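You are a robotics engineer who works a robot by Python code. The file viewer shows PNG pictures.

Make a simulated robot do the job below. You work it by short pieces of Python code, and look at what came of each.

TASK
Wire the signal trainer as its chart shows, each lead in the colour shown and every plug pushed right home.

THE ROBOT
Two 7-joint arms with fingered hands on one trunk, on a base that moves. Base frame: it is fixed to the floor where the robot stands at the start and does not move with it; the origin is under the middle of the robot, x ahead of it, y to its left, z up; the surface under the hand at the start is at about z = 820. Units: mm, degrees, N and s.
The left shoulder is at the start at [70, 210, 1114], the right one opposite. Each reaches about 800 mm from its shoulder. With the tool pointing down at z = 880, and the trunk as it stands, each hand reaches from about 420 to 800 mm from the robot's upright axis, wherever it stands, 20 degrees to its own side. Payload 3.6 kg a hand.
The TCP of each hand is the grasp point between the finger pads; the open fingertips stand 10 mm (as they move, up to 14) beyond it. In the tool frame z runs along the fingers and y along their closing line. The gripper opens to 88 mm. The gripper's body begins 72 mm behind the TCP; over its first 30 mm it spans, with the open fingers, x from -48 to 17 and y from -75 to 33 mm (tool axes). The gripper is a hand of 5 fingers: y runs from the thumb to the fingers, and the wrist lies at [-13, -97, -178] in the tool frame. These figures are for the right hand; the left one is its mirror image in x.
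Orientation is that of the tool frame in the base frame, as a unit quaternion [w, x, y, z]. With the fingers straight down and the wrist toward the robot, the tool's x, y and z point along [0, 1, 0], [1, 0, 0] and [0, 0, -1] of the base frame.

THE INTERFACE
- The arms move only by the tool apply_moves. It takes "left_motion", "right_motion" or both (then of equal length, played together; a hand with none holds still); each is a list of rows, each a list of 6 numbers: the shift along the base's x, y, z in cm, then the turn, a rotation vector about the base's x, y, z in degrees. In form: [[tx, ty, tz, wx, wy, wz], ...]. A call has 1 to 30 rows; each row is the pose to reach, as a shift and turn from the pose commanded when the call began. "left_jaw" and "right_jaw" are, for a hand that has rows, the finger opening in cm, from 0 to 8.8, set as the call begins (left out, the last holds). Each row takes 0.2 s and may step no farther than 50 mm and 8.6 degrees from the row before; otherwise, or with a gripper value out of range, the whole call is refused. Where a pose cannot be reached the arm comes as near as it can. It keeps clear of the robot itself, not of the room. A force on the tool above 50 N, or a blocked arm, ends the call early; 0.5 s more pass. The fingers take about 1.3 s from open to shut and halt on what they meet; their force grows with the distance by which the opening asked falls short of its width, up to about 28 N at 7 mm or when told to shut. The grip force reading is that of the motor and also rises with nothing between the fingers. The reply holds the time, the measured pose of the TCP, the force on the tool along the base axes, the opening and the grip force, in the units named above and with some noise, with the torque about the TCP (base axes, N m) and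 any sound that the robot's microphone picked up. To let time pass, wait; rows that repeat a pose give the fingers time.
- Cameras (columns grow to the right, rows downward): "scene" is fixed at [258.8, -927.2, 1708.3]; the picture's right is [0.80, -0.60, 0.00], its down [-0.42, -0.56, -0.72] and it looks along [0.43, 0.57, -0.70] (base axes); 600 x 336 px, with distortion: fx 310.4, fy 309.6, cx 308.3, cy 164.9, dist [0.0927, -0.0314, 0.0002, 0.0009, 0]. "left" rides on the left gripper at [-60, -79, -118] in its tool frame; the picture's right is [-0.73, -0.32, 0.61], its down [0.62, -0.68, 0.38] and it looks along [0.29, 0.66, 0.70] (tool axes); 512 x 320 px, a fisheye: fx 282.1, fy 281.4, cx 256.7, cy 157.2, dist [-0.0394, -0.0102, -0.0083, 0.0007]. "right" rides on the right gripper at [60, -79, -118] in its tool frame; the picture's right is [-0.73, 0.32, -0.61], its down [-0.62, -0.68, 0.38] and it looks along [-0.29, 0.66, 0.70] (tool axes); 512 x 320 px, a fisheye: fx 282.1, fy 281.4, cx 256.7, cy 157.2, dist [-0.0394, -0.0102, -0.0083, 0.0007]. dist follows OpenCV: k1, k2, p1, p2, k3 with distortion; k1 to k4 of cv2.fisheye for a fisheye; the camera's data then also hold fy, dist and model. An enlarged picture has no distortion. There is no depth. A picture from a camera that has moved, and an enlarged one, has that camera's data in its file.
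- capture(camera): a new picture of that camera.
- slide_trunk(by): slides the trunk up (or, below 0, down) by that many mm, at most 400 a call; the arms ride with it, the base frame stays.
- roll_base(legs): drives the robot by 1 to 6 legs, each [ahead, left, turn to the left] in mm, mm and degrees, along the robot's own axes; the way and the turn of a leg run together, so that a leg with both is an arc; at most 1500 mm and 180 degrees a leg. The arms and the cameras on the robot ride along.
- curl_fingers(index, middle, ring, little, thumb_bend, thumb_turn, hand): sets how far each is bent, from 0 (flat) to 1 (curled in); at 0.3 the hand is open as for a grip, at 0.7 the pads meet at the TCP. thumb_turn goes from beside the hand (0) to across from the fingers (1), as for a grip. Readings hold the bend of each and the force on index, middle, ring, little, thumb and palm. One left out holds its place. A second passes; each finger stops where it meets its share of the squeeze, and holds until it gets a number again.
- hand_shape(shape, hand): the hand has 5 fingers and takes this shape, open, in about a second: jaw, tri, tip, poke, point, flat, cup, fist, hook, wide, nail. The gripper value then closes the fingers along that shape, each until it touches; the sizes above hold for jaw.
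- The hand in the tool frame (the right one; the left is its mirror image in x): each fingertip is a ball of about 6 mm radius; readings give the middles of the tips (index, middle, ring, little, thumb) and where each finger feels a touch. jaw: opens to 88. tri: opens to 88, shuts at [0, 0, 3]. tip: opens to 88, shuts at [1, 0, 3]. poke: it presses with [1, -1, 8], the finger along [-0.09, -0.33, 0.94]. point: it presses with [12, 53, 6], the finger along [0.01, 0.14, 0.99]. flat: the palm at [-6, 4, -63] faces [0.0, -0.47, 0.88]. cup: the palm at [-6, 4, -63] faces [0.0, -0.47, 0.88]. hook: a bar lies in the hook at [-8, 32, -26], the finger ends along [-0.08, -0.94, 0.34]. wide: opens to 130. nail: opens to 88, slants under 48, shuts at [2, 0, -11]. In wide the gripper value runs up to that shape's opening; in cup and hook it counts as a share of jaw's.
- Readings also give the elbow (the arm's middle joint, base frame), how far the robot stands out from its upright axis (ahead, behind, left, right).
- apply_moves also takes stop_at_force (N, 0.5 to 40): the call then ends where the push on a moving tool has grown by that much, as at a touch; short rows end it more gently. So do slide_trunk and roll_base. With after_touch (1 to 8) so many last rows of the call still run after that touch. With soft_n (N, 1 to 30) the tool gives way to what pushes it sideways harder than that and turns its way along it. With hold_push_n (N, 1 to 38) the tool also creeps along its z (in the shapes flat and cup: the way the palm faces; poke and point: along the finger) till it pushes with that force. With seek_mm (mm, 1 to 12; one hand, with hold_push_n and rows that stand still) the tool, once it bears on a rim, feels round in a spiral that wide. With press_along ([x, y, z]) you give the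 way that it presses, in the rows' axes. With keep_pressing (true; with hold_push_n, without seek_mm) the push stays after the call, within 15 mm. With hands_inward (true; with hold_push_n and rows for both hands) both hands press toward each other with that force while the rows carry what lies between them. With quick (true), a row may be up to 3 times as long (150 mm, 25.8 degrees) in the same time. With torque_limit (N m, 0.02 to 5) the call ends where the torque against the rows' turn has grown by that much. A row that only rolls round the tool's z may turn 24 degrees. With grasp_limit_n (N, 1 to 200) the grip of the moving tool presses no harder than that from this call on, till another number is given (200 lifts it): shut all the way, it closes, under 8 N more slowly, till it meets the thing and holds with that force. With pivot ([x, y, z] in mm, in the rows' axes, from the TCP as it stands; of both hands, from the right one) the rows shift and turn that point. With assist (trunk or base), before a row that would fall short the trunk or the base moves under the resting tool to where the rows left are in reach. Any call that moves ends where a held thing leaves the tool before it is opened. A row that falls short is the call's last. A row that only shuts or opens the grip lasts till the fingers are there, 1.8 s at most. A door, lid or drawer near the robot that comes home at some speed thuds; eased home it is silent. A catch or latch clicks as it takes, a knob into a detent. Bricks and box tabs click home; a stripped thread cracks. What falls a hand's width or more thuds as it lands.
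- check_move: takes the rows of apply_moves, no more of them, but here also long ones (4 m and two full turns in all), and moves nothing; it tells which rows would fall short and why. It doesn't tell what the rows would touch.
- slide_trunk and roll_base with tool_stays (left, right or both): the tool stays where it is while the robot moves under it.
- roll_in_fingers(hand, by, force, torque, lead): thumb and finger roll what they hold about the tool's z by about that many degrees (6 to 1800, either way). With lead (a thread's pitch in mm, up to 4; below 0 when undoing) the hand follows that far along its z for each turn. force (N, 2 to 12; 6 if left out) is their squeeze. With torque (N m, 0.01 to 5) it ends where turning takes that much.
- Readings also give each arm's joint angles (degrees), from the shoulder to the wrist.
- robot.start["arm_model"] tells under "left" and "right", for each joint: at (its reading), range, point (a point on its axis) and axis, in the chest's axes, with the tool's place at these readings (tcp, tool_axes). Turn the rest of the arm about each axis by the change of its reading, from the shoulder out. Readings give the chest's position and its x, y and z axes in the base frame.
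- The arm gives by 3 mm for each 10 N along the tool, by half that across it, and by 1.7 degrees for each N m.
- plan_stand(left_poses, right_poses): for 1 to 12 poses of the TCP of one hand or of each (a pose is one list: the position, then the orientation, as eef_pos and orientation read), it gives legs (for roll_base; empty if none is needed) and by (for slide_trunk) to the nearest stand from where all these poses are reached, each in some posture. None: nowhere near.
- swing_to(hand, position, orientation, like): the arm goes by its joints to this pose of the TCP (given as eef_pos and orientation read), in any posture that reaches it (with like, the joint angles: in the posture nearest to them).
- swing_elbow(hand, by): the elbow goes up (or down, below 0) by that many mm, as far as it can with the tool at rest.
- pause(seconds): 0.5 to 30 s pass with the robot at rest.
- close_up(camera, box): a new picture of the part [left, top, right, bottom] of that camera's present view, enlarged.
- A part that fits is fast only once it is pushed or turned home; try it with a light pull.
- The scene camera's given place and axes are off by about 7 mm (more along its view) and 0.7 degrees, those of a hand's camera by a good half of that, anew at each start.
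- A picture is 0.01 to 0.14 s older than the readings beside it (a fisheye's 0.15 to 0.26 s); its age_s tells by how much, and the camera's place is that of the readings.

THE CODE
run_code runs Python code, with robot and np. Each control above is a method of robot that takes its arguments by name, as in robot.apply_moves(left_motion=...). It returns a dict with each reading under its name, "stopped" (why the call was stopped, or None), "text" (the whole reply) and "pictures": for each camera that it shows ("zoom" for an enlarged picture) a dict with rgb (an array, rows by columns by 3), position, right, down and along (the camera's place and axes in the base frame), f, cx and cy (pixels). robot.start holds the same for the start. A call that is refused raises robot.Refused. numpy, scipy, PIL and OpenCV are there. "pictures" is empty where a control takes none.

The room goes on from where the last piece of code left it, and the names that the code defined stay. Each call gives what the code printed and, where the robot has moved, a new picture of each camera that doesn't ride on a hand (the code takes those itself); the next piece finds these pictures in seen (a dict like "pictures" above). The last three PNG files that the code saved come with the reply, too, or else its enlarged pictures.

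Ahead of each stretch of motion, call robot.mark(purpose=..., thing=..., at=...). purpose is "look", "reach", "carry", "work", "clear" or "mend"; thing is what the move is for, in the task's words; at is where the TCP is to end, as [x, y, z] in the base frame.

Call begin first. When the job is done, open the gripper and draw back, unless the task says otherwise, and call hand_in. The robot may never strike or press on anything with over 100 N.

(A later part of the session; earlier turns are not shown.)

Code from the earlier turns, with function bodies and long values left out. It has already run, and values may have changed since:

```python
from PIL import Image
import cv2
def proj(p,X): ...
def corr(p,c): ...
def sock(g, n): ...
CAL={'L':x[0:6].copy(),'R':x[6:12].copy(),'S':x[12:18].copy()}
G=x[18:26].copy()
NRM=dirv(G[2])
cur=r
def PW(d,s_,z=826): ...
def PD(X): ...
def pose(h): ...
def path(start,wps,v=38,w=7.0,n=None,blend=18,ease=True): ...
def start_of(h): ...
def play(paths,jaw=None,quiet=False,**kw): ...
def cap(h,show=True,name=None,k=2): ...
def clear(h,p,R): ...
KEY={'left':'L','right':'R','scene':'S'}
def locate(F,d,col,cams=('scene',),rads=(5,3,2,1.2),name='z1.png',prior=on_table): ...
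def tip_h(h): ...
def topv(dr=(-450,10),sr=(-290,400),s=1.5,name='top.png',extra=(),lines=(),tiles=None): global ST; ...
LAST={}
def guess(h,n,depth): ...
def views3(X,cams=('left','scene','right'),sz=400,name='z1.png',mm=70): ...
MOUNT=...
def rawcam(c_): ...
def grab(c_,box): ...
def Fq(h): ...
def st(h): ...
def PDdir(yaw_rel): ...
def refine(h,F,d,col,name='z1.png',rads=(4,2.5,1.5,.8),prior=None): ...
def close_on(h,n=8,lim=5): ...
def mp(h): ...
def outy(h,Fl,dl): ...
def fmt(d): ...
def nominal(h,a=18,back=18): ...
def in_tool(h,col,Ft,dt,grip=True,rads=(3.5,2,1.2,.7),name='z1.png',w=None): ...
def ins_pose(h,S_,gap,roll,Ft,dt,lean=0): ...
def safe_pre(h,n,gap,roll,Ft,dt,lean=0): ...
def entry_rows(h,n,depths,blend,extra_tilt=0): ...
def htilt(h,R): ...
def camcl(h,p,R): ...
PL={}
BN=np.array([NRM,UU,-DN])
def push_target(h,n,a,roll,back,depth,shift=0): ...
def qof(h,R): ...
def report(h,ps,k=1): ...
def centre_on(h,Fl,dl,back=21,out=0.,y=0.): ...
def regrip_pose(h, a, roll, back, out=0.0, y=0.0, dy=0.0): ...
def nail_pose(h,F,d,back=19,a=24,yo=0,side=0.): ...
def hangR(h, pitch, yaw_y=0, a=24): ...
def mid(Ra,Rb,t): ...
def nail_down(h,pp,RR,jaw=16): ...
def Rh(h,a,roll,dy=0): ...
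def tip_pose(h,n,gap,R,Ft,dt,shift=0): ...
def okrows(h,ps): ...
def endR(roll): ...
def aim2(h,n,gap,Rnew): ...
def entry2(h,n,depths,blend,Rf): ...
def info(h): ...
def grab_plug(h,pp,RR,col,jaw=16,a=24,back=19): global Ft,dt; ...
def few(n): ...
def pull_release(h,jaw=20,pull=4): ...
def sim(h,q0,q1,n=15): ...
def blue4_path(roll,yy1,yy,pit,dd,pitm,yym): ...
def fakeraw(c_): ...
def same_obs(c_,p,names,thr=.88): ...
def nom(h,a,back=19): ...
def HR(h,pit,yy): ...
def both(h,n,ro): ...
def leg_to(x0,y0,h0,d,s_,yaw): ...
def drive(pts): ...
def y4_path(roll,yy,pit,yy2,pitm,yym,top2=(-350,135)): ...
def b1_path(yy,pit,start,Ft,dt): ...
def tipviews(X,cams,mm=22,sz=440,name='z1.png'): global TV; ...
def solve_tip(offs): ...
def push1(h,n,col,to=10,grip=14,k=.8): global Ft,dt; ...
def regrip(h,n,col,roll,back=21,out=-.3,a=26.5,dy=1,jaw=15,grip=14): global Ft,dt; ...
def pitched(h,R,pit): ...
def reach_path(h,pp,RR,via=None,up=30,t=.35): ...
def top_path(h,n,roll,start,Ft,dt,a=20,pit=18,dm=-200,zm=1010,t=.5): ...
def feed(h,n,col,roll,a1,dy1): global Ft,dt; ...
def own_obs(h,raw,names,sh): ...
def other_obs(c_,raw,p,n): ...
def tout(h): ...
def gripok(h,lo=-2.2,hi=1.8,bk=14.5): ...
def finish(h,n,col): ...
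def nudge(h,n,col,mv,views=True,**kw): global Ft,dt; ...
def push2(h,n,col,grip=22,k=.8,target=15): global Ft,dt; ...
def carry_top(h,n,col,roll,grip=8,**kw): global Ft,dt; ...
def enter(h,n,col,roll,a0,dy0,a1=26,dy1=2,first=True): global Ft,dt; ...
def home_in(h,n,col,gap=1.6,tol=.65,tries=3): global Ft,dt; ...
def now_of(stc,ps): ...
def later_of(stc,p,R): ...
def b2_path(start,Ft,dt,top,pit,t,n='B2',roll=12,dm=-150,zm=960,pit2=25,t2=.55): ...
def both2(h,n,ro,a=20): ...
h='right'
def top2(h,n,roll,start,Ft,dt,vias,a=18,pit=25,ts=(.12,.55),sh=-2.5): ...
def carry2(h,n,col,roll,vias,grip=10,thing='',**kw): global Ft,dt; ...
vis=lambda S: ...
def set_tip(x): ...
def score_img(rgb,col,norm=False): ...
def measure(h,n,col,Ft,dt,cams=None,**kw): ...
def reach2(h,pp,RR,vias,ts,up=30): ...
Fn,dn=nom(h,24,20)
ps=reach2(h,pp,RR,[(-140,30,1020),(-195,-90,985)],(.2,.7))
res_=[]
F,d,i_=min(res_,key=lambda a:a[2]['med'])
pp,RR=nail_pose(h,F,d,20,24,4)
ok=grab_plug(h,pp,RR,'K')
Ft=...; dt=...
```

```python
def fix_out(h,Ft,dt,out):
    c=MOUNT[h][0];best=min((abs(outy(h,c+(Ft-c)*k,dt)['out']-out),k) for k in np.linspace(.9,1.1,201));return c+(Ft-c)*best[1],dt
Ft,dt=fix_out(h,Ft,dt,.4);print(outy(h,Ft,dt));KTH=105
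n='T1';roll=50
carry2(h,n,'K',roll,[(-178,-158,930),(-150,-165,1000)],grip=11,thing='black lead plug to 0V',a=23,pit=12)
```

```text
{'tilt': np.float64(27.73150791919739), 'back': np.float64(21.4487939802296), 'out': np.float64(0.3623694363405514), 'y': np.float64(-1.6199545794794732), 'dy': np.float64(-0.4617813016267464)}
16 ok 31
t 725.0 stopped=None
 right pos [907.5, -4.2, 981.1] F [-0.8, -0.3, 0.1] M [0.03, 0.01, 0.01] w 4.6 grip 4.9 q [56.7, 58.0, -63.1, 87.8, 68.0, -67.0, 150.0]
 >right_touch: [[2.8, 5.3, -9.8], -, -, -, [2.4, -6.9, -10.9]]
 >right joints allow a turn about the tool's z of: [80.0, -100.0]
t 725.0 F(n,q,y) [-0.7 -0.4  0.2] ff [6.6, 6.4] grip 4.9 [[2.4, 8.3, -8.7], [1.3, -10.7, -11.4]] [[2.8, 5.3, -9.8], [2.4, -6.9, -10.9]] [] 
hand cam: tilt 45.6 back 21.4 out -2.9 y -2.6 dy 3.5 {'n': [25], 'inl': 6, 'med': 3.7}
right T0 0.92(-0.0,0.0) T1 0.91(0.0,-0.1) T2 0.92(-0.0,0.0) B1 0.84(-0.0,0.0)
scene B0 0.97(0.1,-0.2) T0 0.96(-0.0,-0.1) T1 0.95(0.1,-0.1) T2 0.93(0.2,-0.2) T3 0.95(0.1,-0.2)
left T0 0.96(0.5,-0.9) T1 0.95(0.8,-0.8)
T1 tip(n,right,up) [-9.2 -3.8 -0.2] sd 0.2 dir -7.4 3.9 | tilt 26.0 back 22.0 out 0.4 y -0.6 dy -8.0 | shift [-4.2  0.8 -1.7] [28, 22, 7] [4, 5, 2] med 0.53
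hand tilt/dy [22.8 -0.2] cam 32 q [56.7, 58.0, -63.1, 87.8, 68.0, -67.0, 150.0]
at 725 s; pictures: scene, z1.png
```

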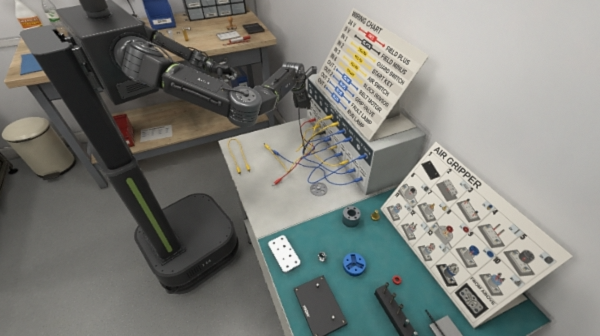

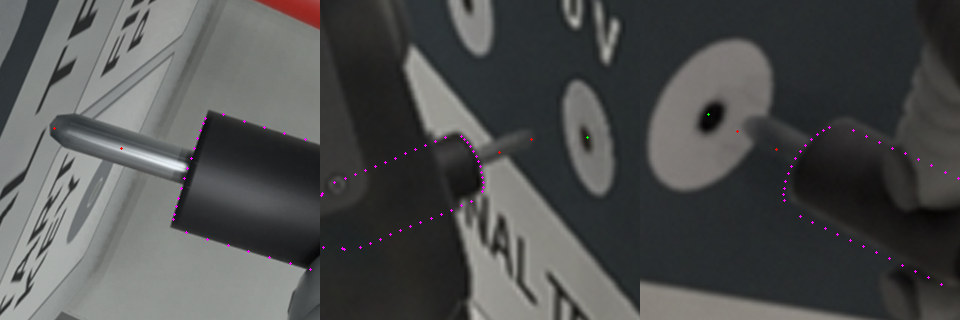

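```python
tipviews(sock(G,n)-NRM*5,('scene','left'),mm=32,sz=500);print([np.round(J,1) for J in TV])
topv(dr=(-400,10),sr=(-290,250),s=1.5)
```

```text
[array([[ 14.1,   6.7,   0.3],
       [ -3.5,   7.8, -13.5]]), array([[-11.3,  11. ,   6.9],
       [ -4.4,   2.1, -15.6]])]
at 725 s; pictures: z1.png, top.png
```

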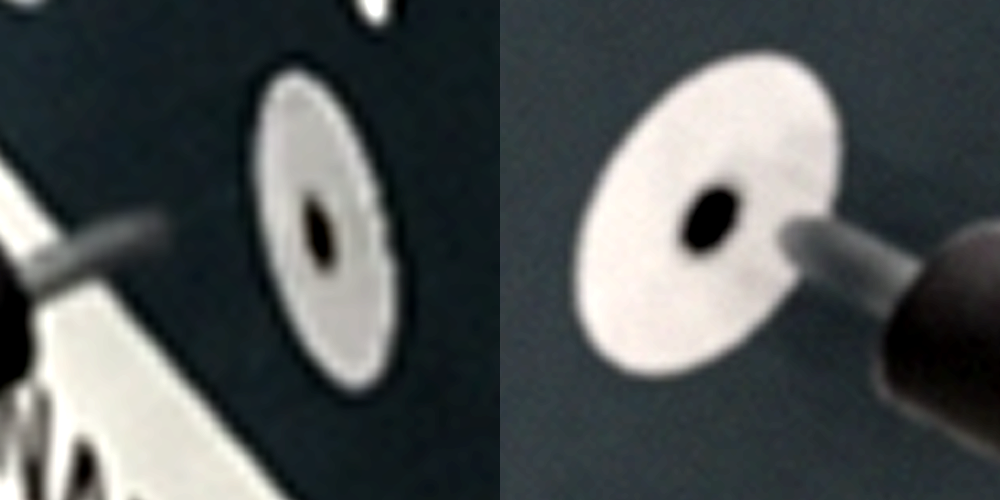

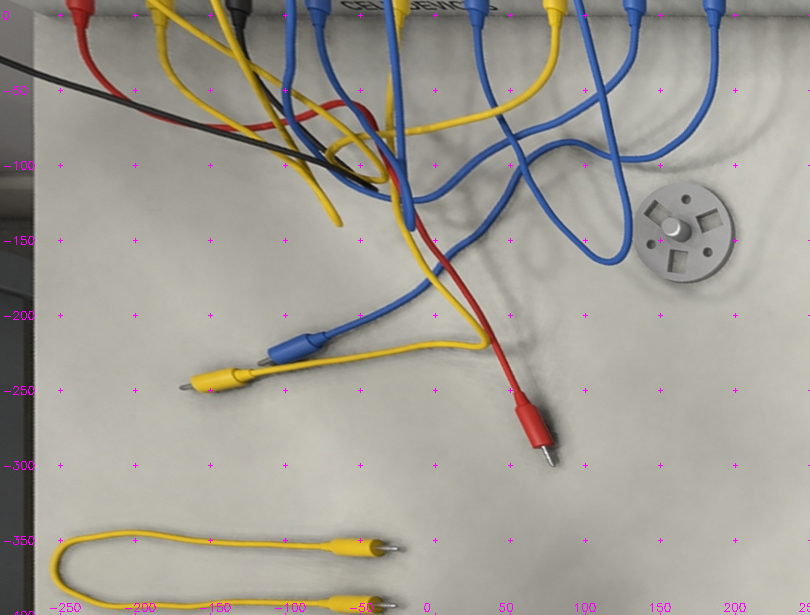

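```python
x=solve_tip([(-147,-10),(71,15)]);set_tip((x*2+LAST['err'])/3)
robot.mark(purpose='work',thing='push the black plug into 0V',at=[float(v) for v in tip_pose(h,n,-13.5,Rh(h,24,roll,0),Ft,dt)[0]])
tg=aim2(h,n,2.6,Rh(h,25,roll,-6));print(clear(h,*tg),okrows(h,[tg]));r=play({h:path(start_of(h),[tg],v=5,w=3,n=4)+[tg]},quiet=True);st(h)
Ft,dt=measure(h,n,'K',Ft,dt,name='z2.png');tipviews(sock(G,n)-NRM*3,('scene','left','right'),mm=26,sz=400);print([np.round(J,1) for J in TV])
```

```text
tip-hole (n,right,up) [-8.9 -3.3  1.1] res [-0.  0. -0. -0.]
(145, 23) ok
t 726.8 F(n,q,y) [-0.5 -1.6 -0.2] ff [6.6, 6.3] grip 4.8 [[2.4, 8.3, -8.7], [1.0, -10.5, -12.3]] [[2.5, 5.2, -9.9], [1.0, -7.6, -11.4]] [] 
T1 tip(n,right,up) [-3.1  0.2 -0.3] sd 0.2 dir -1.3 1.5 | tilt 25.1 back 21.6 out 0.8 y -0.4 dy -7.7 | shift [-5.1  1.  -0.4] [26, 22, 11] [4, 5, 2] med 0.49
[array([[ 13.9,   6.6,   0.3],
       [ -3.4,   7.7, -13.3]]), array([[-11.1,  10.8,   6.8],
       [ -4.3,   2.1, -15.4]]), array([[-14.7,   4.6,  -3.2],
       [ -5. , -14.1,   3.8]])]
at 737 s; pictures: scene, z2.png, z1.png
```

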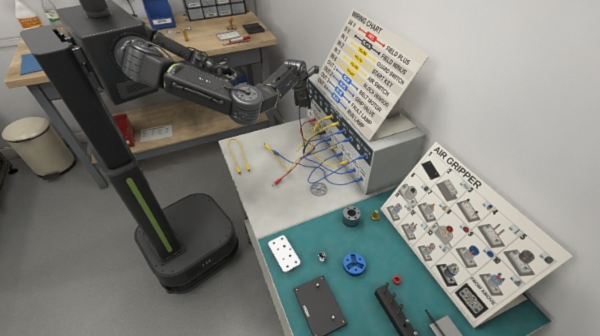

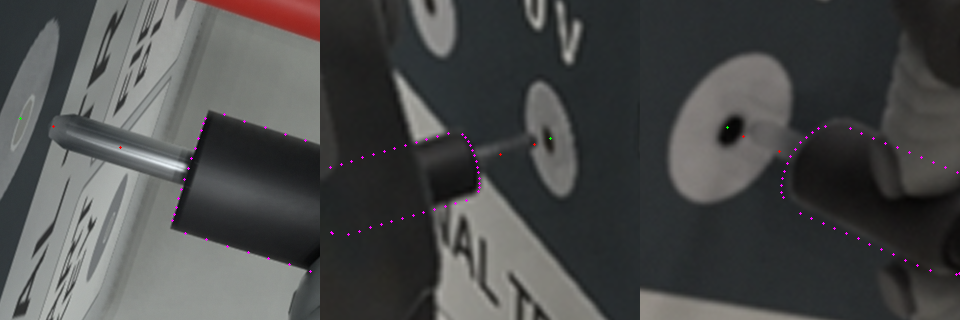

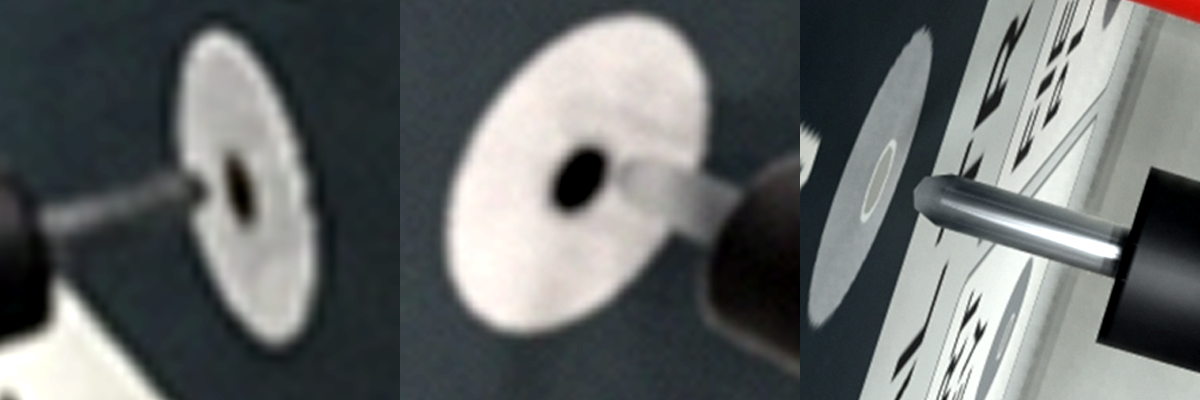

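```python
x=solve_tip([(-34,-2),(38,-3),(36,15)]);set_tip((x*3+LAST['err'])/4)
r=play({h:entry2(h,n,[-1.6,-.6,.4,1.6,2.7,3.6,4.4],[0,0,0,0,.35,.75,1.0],Rh(h,24,roll,-1))},stop_at_force=2.5,quiet=True);st(h)
Ft,dt=guess(h,n,3.2);Ft,dt=measure(h,n,'K',Ft,dt);gripok(h)
```

```text
tip-hole (n,right,up) [-2.6  0.2  1. ] res [-1. -0. -0. -0.  0. -1.]
t 743.0 F(n,q,y) [-3.1  0.1  2.1] ff [9.1, 6.9] grip 7.9 [[4.6, 8.3, -8.8], [2.2, -11.1, -12.1]] [[4.0, 6.0, -10.1], [1.5, -7.2, -10.7]] [] stopped in row 7 (right hand): the force on the tool changed by as much as was asked; the commanded pose now lies on the row's line, as far along as the tool got
T1 tip(n,right,up) [ 3.6 -0.9 -1. ] sd 0.3 dir -6.1 -1.3 | tilt 29.8 back 22.0 out -0.6 y 0.2 dy -4.8 | shift [-4.9 -0.  -1.7] [28, 11, 21] [4, 3, 2] med 0.85
out by touch 0.0, blended -0.2
at 743 s; pictures: scene, z1.png
```

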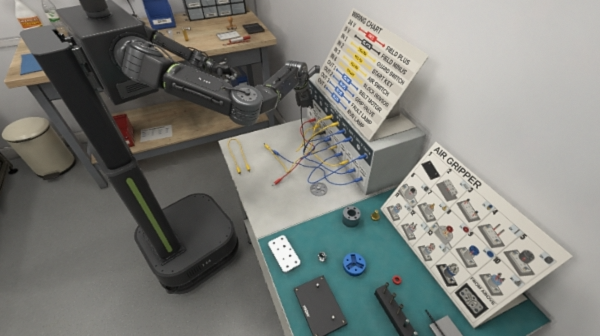

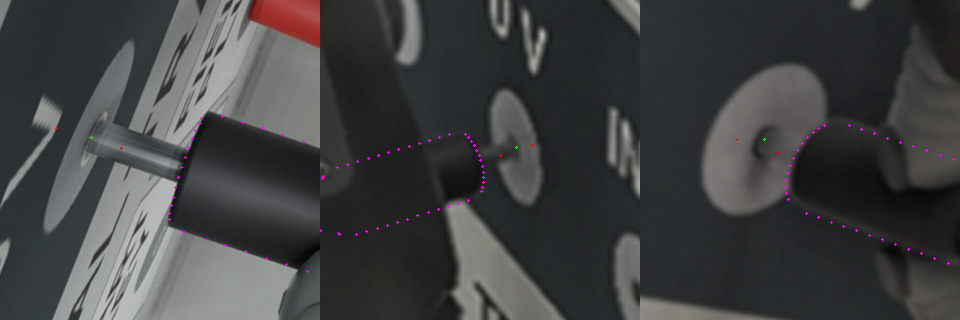

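```python
Ft,dt=measure(h,n,'K',Ft,dt,inhole=True,name='z2.png');st(h)
d_=BN@LAST['d'];print(d_)
push1(h,n,'K',10.5,14,.6);gripok(h);info(h)
```

```text
T1 tip(n,right,up) [ 3.8 -0.3 -0. ] sd 0.1 dir -5.5 0.1 | tilt 28.5 back 22.0 out -0.4 y 0.2 dy -5.5 | shift [-4.8  0.3 -1.4] [28, 16, 20] [4, 3, 2] med 0.79
t 743.0 F(n,q,y) [-3.1  0.1  2.1] ff [9.1, 6.9] grip 7.9 [[4.6, 8.3, -8.8], [2.2, -11.1, -12.1]] [[4.0, 6.0, -10.1], [1.5, -7.2, -10.7]] [] stopped in row 7 (right hand): the force on the tool changed by as much as was asked; the commanded pose now lies on the row's line, as far along as the tool got
[ 1.  -0.1  0. ]
t 744.5 F(n,q,y) [-5.6  0.5  3.1] ff [14.8, 12.4] grip 14.4 [[4.1, 7.6, -9.3], [2.2, -10.3, -12.0]] [[4.0, 5.2, -9.7], [2.0, -5.6, -10.7]] [] 
T1 tip(n,right,up) [ 7.2 -0.3  0. ] sd 0.1 dir -2.6 1.0 | tilt 25.7 back 21.4 out -0.2 y 0.0 dy -4.3 | shift [-3.8  0.5 -1.2] [27, 18, 17] [4, 3, 2] med 0.47
out by touch 0.1, blended 0.0 
hand tilt/dy [24.3 -1.9] cam 17 q [57.9, 55.0, -62.3, 82.9, 67.7, -68.1, 150.0]
at 745 s; pictures: scene, z2.png, z1.png
```

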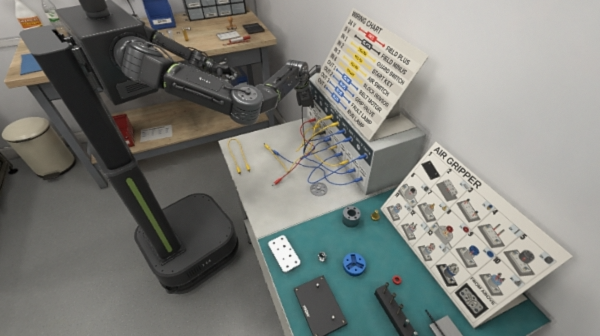

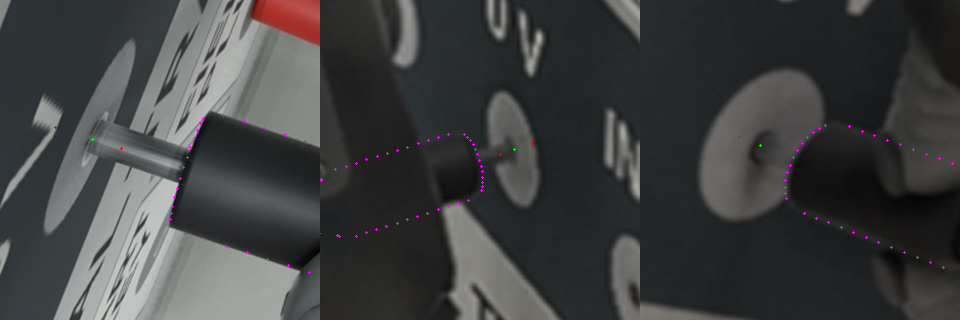

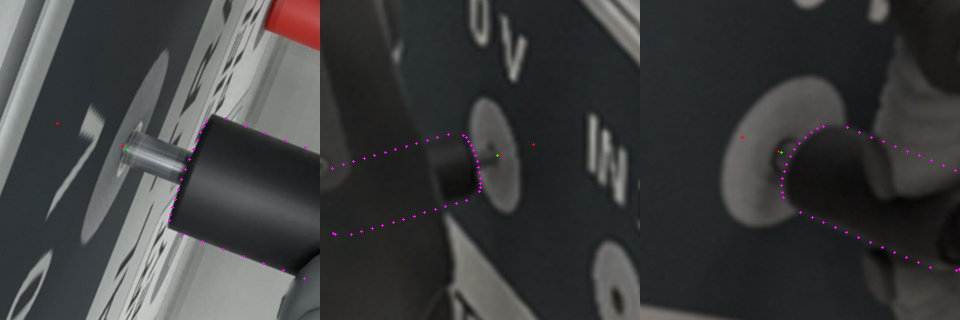

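```python
push2(h,n,'K')
```

```text
t 746.2 F(n,q,y) [-13.3   0.3   3.5] ff [22.7, 20.2] grip 22.1 [[2.4, 8.2, -9.9], [0.2, -9.1, -11.9]] [[3.3, 6.1, -10.9], [1.2, -5.6, -11.0]] ['heard: snap'] 
T1 tip(n,right,up) [14.1  0.1  0.4] sd 0.2 dir 0.5 2.1 | tilt 22.7 back 20.6 out 0.4 y 0.5 dy -3.4 | shift [-5.6  0.5 -0.2] [22, 22, 17] [0, 3, 2] med 0.24
hand tilt/dy [24.4 -2.1] cam 9 q [58.7, 53.0, -62.1, 79.2, 67.9, -68.4, 148.0]
at 746 s; pictures: scene, z1.png
```

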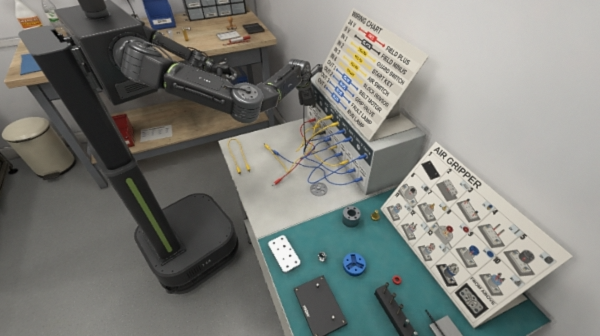

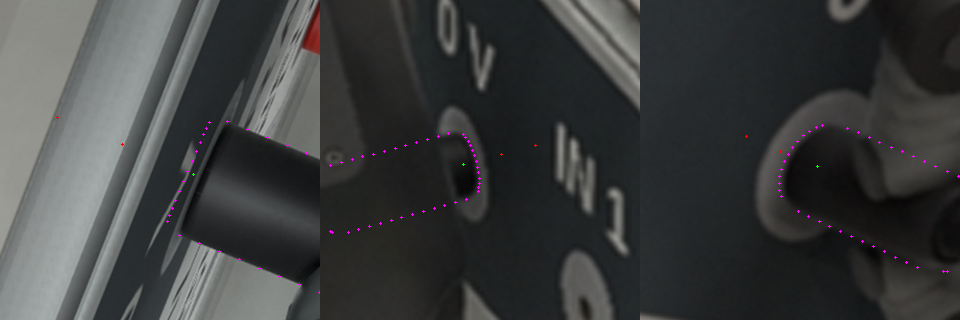

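```python
pull_release(h,16,4)
F,d=locate(PW(-244,-153),PDdir(99),'Y',cams=('scene','left'),name=None);PL['y5']=(F,d)
def cordviews(X=None):
    X=PW(-135,0,850) if X is None else X
    uv=proj(rawcam('scene'),X)[0];p=grab('scene',[int(uv[0]-48),int(uv[1]-42),int(uv[0]+42),int(uv[1]+30)])
    im=p['rgb'];k=1000/im.shape[1];Image.fromarray(cv2.resize(im,None,fx=k,fy=k,interpolation=cv2.INTER_CUBIC)).save('scene_z.png');ps=corr(p,CAL['S'])
    p=grab('left',[345,95,495,245]);im=p['rgb'];k2=1000/im.shape[1];Image.fromarray(cv2.resize(im,None,fx=k2,fy=k2,interpolation=cv2.INTER_CUBIC)).save('left_z.png')
    return (ps,k),(corr(p,CAL[KEY['left']]),k2)
CV=cordviews()
```

```text
pull 4.2 N [17.3, 14.9]
F [698.43  10.53 825.47] panel [-246.12 -155.6   825.47] yaw 91.0 pitch 0.6 {'n': [47, 42], 'inl': 87, 'med': 0.95}
at 750 s; pictures: scene, scene_z.png, left_z.png
```

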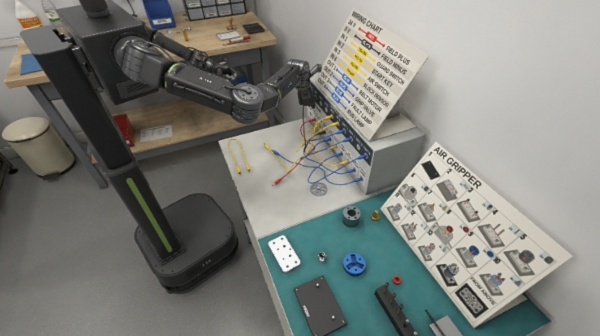

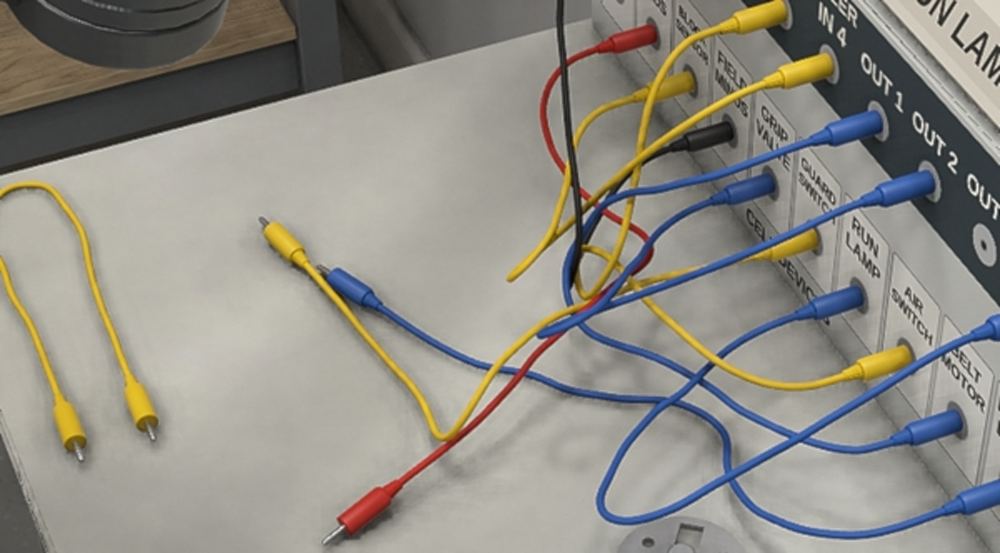

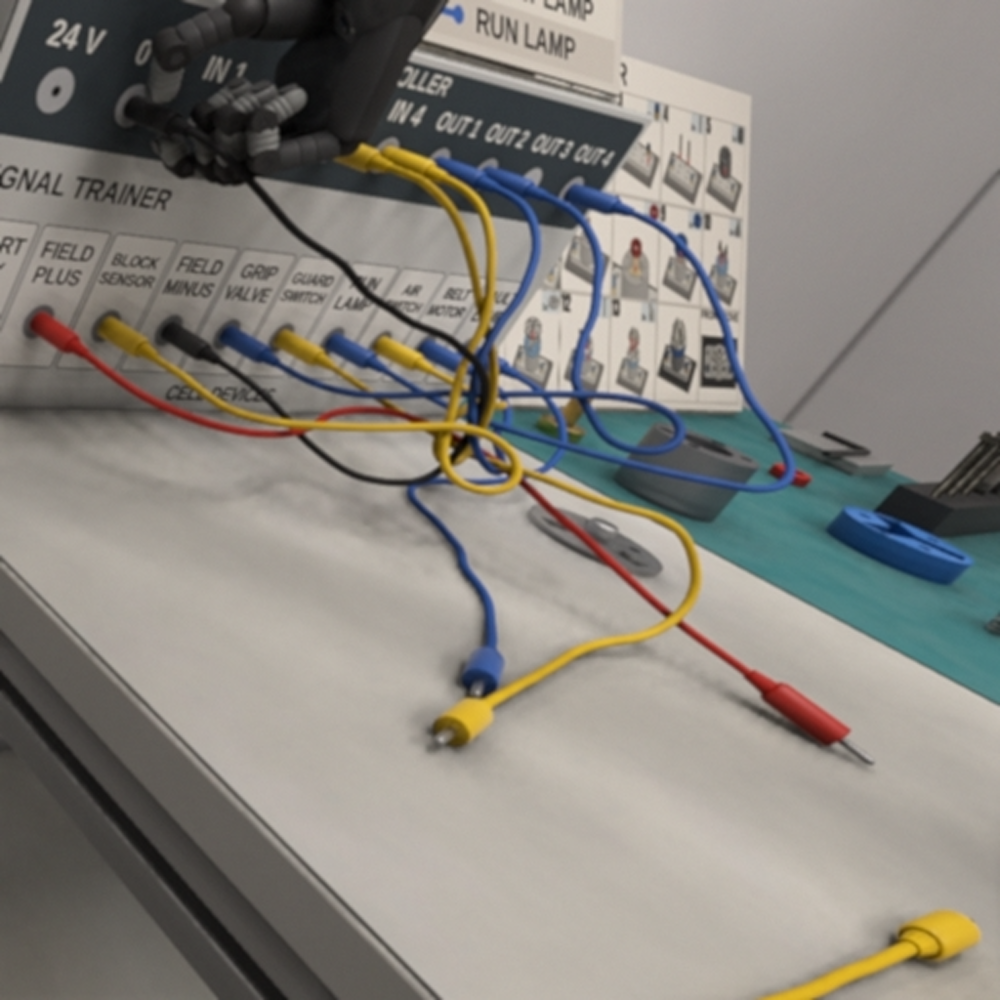

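```python
pp,RR=nail_pose(h,F,d,19.5,24,4)
ps=reach2(h,pp,RR,[(-170,-135,995)],(.3,));t_=okrows(h,ps);print(len(ps),t_,[clear(h,*p) for p in ps[::2]])
v2=[(-240,-135,930),(-185,-125,1005)]
a_,pre=top2(h,'T2',45,(pp+[0,0,21],RR),Fn,dn,v2,a=22,pit=12)
t2=okrows(h,(ps[1::2]+[(pp,RR)]+a_+[(pre[0]+NRM*29,pre[1])])[-30:]);print(len(a_),t2)
if t_=='ok' and t2=='ok':
    robot.mark(purpose='reach',thing='free plug of the yellow GUARD SWITCH lead',at=[float(v) for v in pp])
    r=play({h:ps+[ps[-1]]},jaw={h:16})
    F,d,i_=refine(h,F,d,'Y');print(PD(F));cap(h)
```

```text
19 ok [(155, 14), (163, 67), (162, 122), (152, 151), (137, 158), (123, 169), (109, 181), (96, 197), (67, 202), (29, 196)]
18 ok
t 753.8 stopped=None
 right pos [695.6, -3.9, 842.3] F [-0.4, 0.3, -0.3] M [-0.02, 0.0, -0.01] w 17.4 grip 0.1 q [23.4, 78.9, -72.2, 110.6, 9.3, -13.3, 93.5]
 >right joints allow a turn about the tool's z of: [180.0, -320.0]
moved by [-1.69  1.11 -1.14] yaw 91.0 -> 91.2 pitch 0.1 {'n': [24], 'inl': 24, 'med': 0.32}
[-247.99 -156.37  824.33]
at 754 s; pictures: scene, z1.png, right.png
```

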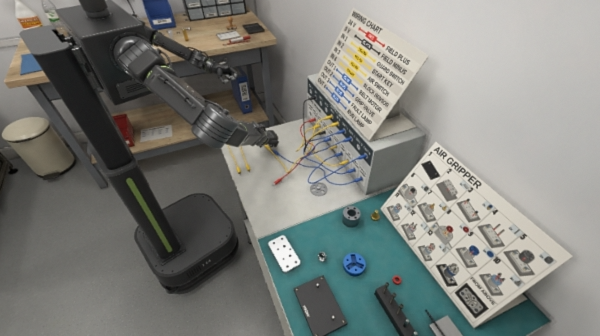

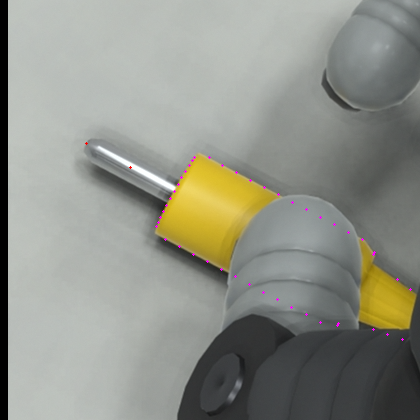

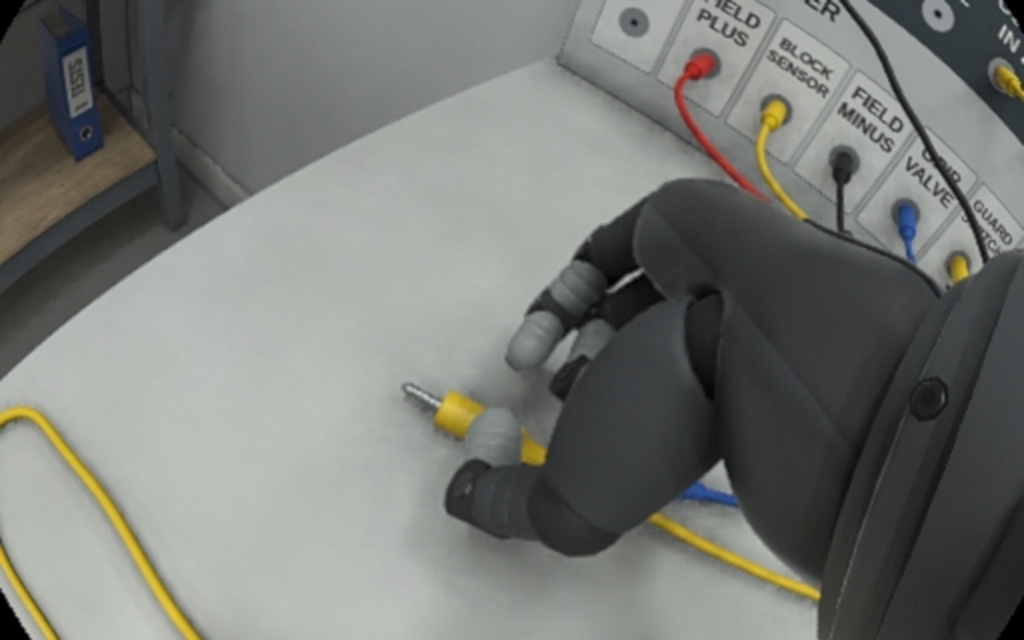

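```python
def grab_plug(h,pp,RR,col,jaw=16,a=24,back=19):
    global Ft,dt
    r=nail_down(h,pp,RR,jaw)
    th=tip_h(h)
    if th[0]>10.5 or th[4]>12.5: print('too high');return False
    close_on(h,6,5)
    p0,R0=start_of(h);r=play({h:[(p0+[0,0,z],R0) for z in (5,13,20,21)]},quiet=True);st(h)
    Ft,dt=in_tool(h,col,*nominal(h,a,back));return True
pp,RR=nail_pose(h,F,d,19.5,24,4)
ok=grab_plug(h,pp,RR,'Y');print(ok,tout(h))
```

```text
tips [10.7, 32.5, 33.3, 35.0, 10.9] None True [-0.3, -0.4, -0.6]
too high
False 0.42447641362808763
at 756 s; pictures: scene
```

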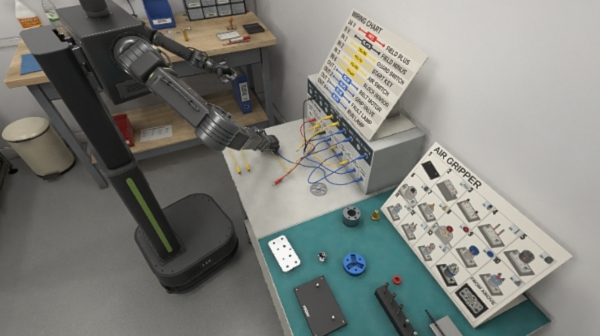

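```python
print(cur['stopped'],cur['right_finger forces'],cur.get('right_touch'),PD(pose(h)[0]),PD(pp))
views3(F-d*19,cams=('right','left','scene'),sz=420,mm=75)
```

```text
stopped in row 8 (right hand): the force on the tool changed by as much as was asked; the commanded pose now lies on the row's line, as far along as the tool got [0.1, 0.0, 0.0, 0.0, 0.1, 0.0] None [-242.21 -140.44  818.3 ] [-243.79 -140.48  817.22]
at 756 s; pictures: z1.png
```

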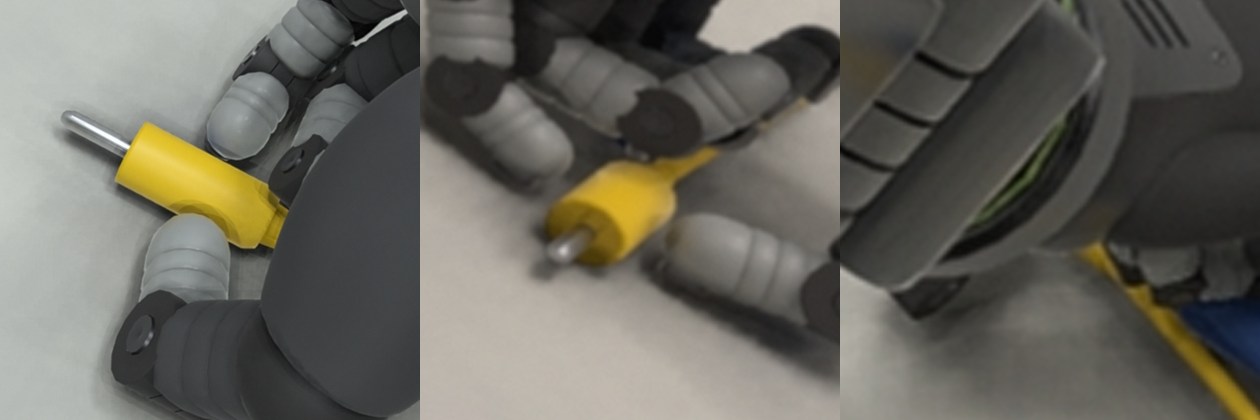

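```python
pp,RR=nail_pose(h,F,d,19,16,4);pt,Rt=pose(h)
r=play({h:[(pp+[0,0,3],mid(Rt,RR,.55)),(pp+[0,0,2],RR)]+[(pp+[0,0,z],RR) for z in (0,-1.5,-3,-4.5,-5.5)]},stop_at_force=3,quiet=True)
print('tips',tip_h(h),cur.get(h+'_touch'),cur['stopped'],cur[h+'_contact_force'])
views3(F-d*19,cams=('right','left'),sz=450,mm=75)
```

```text
tips [6.8, 32.8, 35.4, 37.9, 8.7] [[-2.7, 9.7, -5.2], None, None, None, [-0.7, -9.7, -4.7]] stopped in row 6 (right hand): the force on the tool changed by as much as was asked; the commanded pose now lies on the row's line, as far along as the tool got [0.6, -0.8, 1.0]
at 758 s; pictures: scene, z1.png
```

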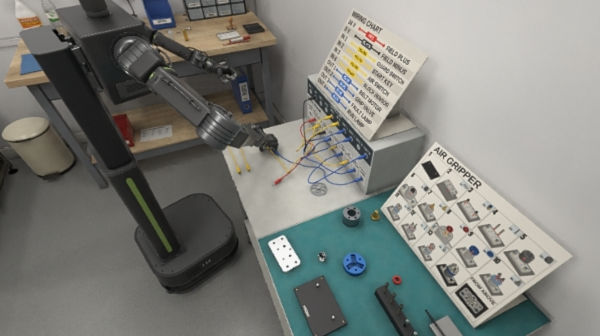

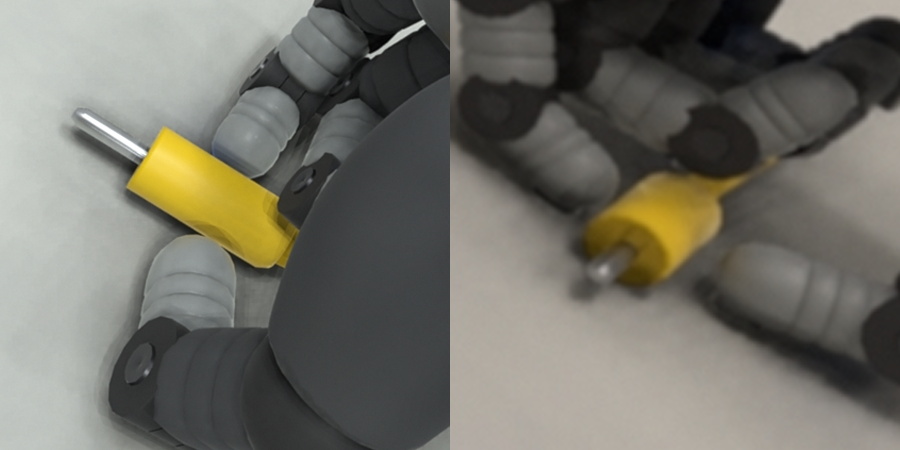

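```python
close_on(h,6,5)
p0,R0=start_of(h);r=play({h:[(p0+[0,0,z],R0) for z in (5,13,20,21)]},quiet=True);st(h)
Ft,dt=in_tool(h,'Y',*nominal(h,16,19));print(tout(h))
```

```text
t 760.9 F(n,q,y) [0.1 3.3 0.1] ff [6.0, 6.9] grip 5.3 [[3.2, 8.3, -10.8], [2.3, -12.5, -12.3]] [[1.9, 5.8, -8.7], [0.8, -8.0, -10.1]] [] 
tips [6.7, 7.8]
t 762.1 F(n,q,y) [ 0.7 -0.9  0.7] ff [2.6, 2.6] grip 3.5 [[2.9, 9.1, -10.6], [1.6, -11.9, -12.0]] [[3.4, 3.7, -10.3], [1.5, -7.3, -11.6]] [] 
hand cam: tilt 12.7 back 17.1 out 0.6 y -0.3 dy -0.3 {'n': [23], 'inl': 23, 'med': 0.32}
-0.30352809201486736
at 762 s; pictures: scene, z1.png
```

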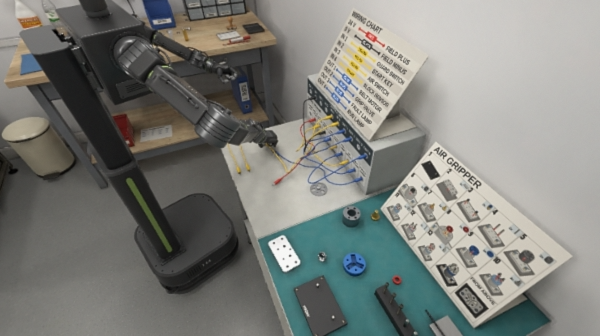

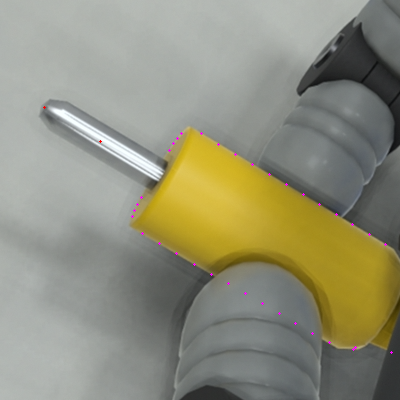

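```python
n='T2';roll=45
carry2(h,n,'Y',roll,[(-235,-135,930),(-180,-122,1005)],grip=11,thing='yellow lead plug to IN1',a=16,pit=12)
```

```text
18 ok 28
t 766.5 stopped=None
 right pos [900.6, -51.7, 979.3] F [-0.8, -0.4, 0.0] M [-0.01, 0.02, 0.03] w 5.9 grip 5.2 q [57.7, 59.5, -61.7, 81.6, 72.7, -72.8, 136.1]
 >right_touch: [[3.5, 3.5, -9.4], -, -, -, [3.0, -7.4, -10.8]]
 >right joints allow a turn about the tool's z of: [50.0, -180.0]
t 766.5 F(n,q,y) [-0.7 -0.4  0.4] ff [4.9, 4.7] grip 5.2 [[2.7, 8.1, -10.1], [1.6, -11.9, -12.0]] [[3.5, 3.5, -9.4], [3.0, -7.4, -10.8]] [] 
hand cam: tilt 6.3 back 16.5 out 2.8 y 0.9 dy -7.1 {'n': [22], 'inl': 14, 'med': 0.9}
right T2 0.88(0.0,-0.1) T3 0.90(0.0,-0.0) B2 0.90(-0.0,-0.0)
scene T2 0.94(-0.0,0.0) T3 0.96(0.0,0.0)
left T0 0.98(-3.0,1.3)  B0 0.99(-3.1,1.3)
T2 tip(n,right,up) [-11.3  -1.2   0.2] sd 0.4 dir 0.7 5.9 | tilt 11.5 back 17.2 out 0.4 y -0.3 dy -3.6 | shift [-5.2  0.6 -0.6] [22, 0, 39] [3, 2, 2] med 0.24
hand tilt/dy [16.2  0.1] cam 16 q [57.7, 59.5, -61.7, 81.6, 72.7, -72.8, 136.1]
at 767 s; pictures: scene, z1.png
```

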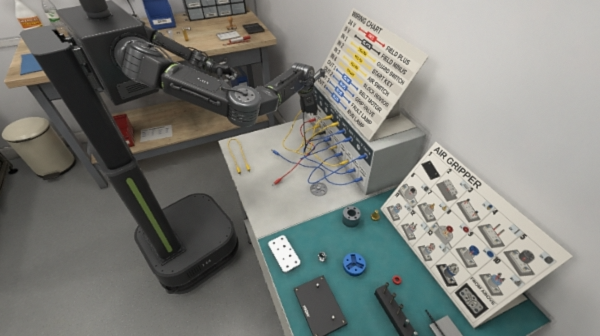

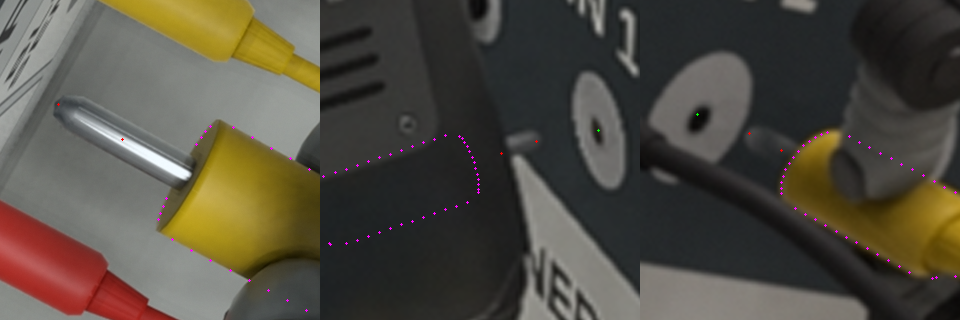

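```python
robot.mark(purpose='work',thing='push the yellow plug into IN1',at=[float(v) for v in tip_pose(h,n,-13.5,Rh(h,22,roll,0),Ft,dt)[0]])
tg=aim2(h,n,2.8,Rh(h,15,roll,-3));print(clear(h,*tg),okrows(h,[tg]));r=play({h:path(start_of(h),[tg],v=5,w=3,n=4)+[tg]},quiet=True);st(h)
Ft,dt=measure(h,n,'Y',Ft,dt,name='z2.png');tipviews(sock(G,n)-NRM*3,('scene','left','right'),mm=26,sz=400);print([np.round(J,1) for J in TV])
```

```text
(145, 19) ok
t 767.7 F(n,q,y) [-0.3 -0.6  0.5] ff [5.0, 4.5] grip 5.3 [[2.7, 8.1, -10.1], [1.5, -11.9, -11.1]] [[3.0, 4.5, -10.6], [3.3, -6.9, -10.9]] [] 
T2 tip(n,right,up) [-3.6  0.1  0.3] sd 0.8 dir 1.6 5.0 | tilt 10.0 back 16.4 out 1.1 y -0.2 dy -5.0 | shift [-4.  -0.1  0.4] [21, 0, 39] [0, 2, 2] med 0.58
[array([[ 13.8,   6.8,   0.5],
       [ -3.5,   7.9, -13.1]]), array([[-12. ,  10.4,   7.3],
       [ -4.4,   2. , -15.3]]), array([[-13.8,   7.3,  -1. ],
       [ -7.1, -13.4,   3. ]])]
at 768 s; pictures: scene, z2.png, z1.png
```

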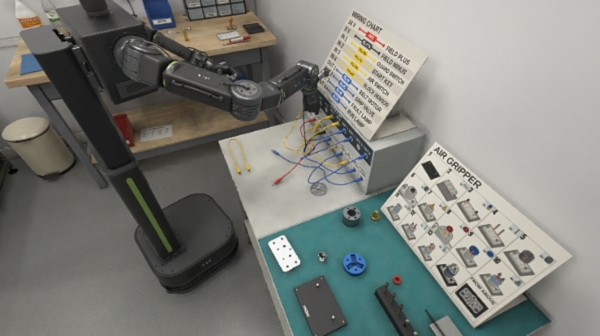

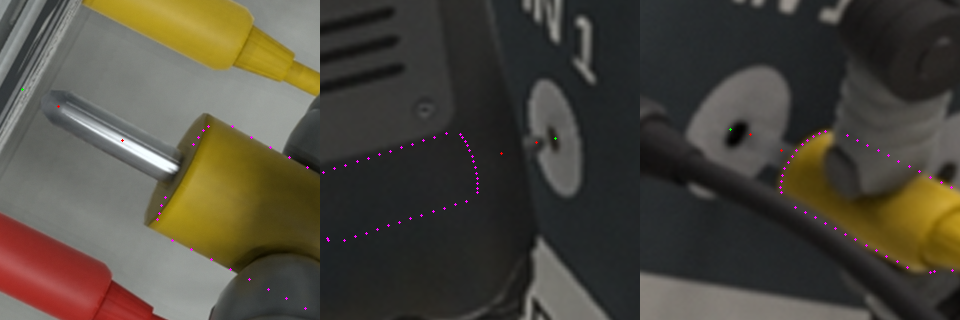

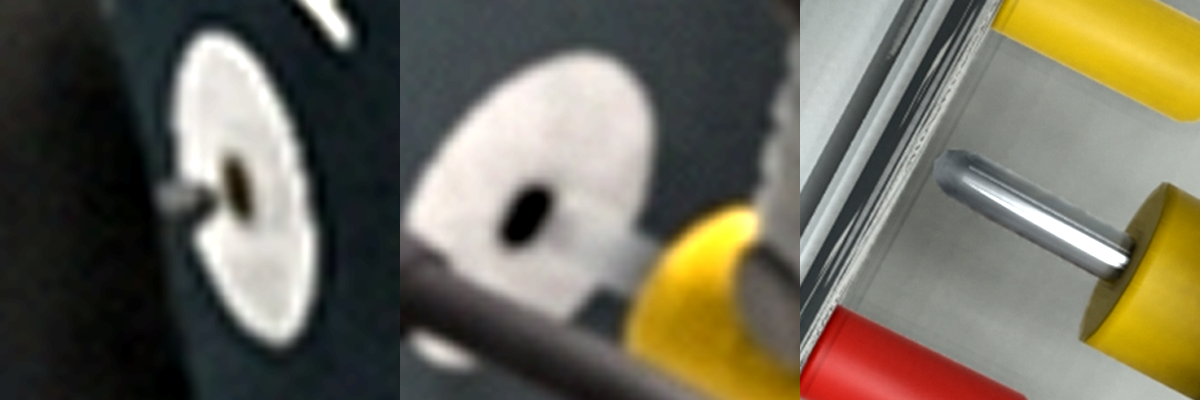

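```python
TV=TV[:2];x=solve_tip([(-19,11),(26,16)]);set_tip((x*3+LAST['err'])/4)
r=play({h:entry2(h,n,[-1.1,.2,1.5,2.6,3.4,4.0,4.5],[0,0,0,.25,.55,.85,1.0],Rh(h,21,roll,0))},stop_at_force=2.5,quiet=True);st(h)
Ft,dt=guess(h,n,3.2);Ft,dt=measure(h,n,'Y',Ft,dt);gripok(h)
```

```text
tip-hole (n,right,up) [-1.7  0.6 -0.3] res [-1.  3. -1. -3.]
t 769.9 F(n,q,y) [-1.6  1.5  1.6] ff [7.3, 6.5] grip 7.9 [[2.7, 8.1, -10.1], [2.6, -11.2, -11.8]] [[3.7, 5.2, -10.6], [2.6, -6.6, -11.7]] [] stopped in row 7 (right hand): the force on the tool changed by as much as was asked; the commanded pose now lies on the row's line, as far along as the tool got
T2 tip(n,right,up) [ 4.  -0.  -0.3] sd 0.8 dir -0.1 -1.4 | tilt 20.7 back 17.1 out 0.5 y 0.0 dy 0.2 | shift [-4.6  2.   0. ] [27, 0, 38] [0, 3, 2] med 0.33
out by touch -0.7, blended -0.3
at 770 s; pictures: scene, z1.png
```

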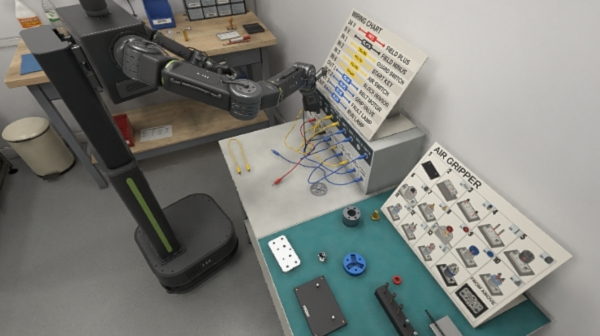

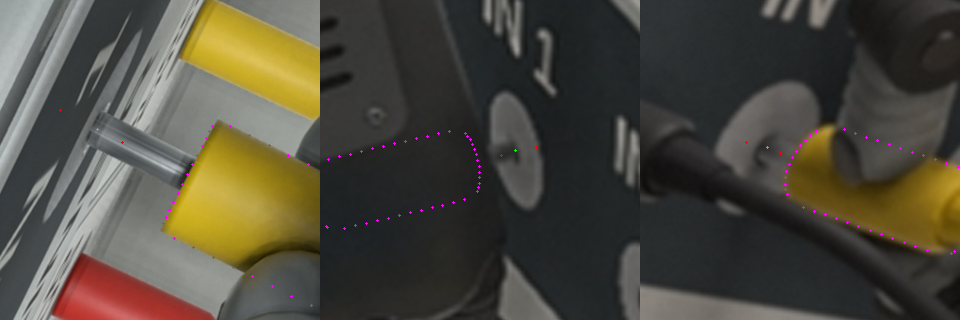

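```python
print(clear(h,pose(h)[0]+LAST['shift']+NRM*12,pose(h)[1]))
finish(h,n,'Y')
```

```text
(146, 5)
out by touch -0.7, blended -0.3 
t 771.5 F(n,q,y) [-4.4  1.5  0.2] ff [12.4, 11.4] grip 13.4 [[2.7, 8.1, -10.1], [2.6, -11.3, -10.8]] [[2.6, 4.9, -11.8], [1.7, -6.7, -12.0]] [] 
T2 tip(n,right,up) [6.7 0.  0. ] sd 0.5 dir -0.0 0.3 | tilt 19.8 back 16.6 out 0.6 y 0.4 dy -1.1 | shift [-5.1  1.4  0.7] [21, 0, 39] [0, 2, 2] med 0.35
out by touch -1.1, blended -0.5 
t 773.2 F(n,q,y) [-15.1   0.8   2.2] ff [21.1, 19.2] grip 22.0 [[2.7, 8.1, -10.1], [1.3, -9.0, -13.1]] [[3.1, 6.0, -10.3], [1.7, -5.5, -12.1]] ['heard: snap'] 
T2 tip(n,right,up) [12.4  0.2  0.3] sd 0.5 dir 1.1 1.0 | tilt 18.9 back 11.4 out 0.8 y 1.0 dy -1.0 | shift [-3.6  0.2  0. ] [18, 0, 37] [0, 3, 2] med 0.57
hand tilt/dy [20.4 -1. ] cam -6 q [65.1, 56.2, -71.1, 73.7, 73.8, -68.1, 137.7]
at 773 s; pictures: scene, z1.png
```

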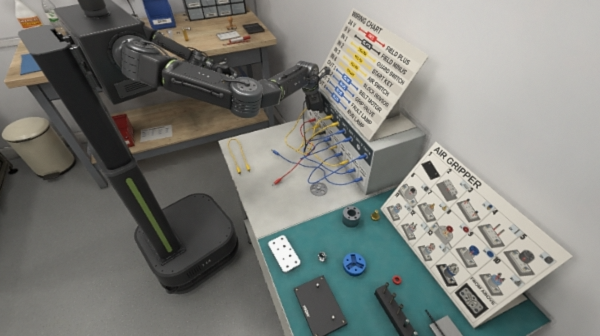

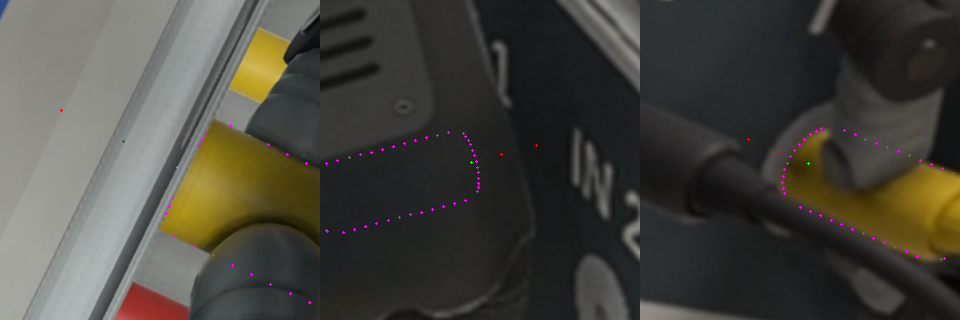

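```python
pull_release(h,16,4)
CV=cordviews();topv(dr=(-400,10),sr=(-290,250),s=1.7)
```

```text
pull 5.9 N [19.8, 19.4]
at 776 s; pictures: scene, scene_z.png, left_z.png, top.png
```

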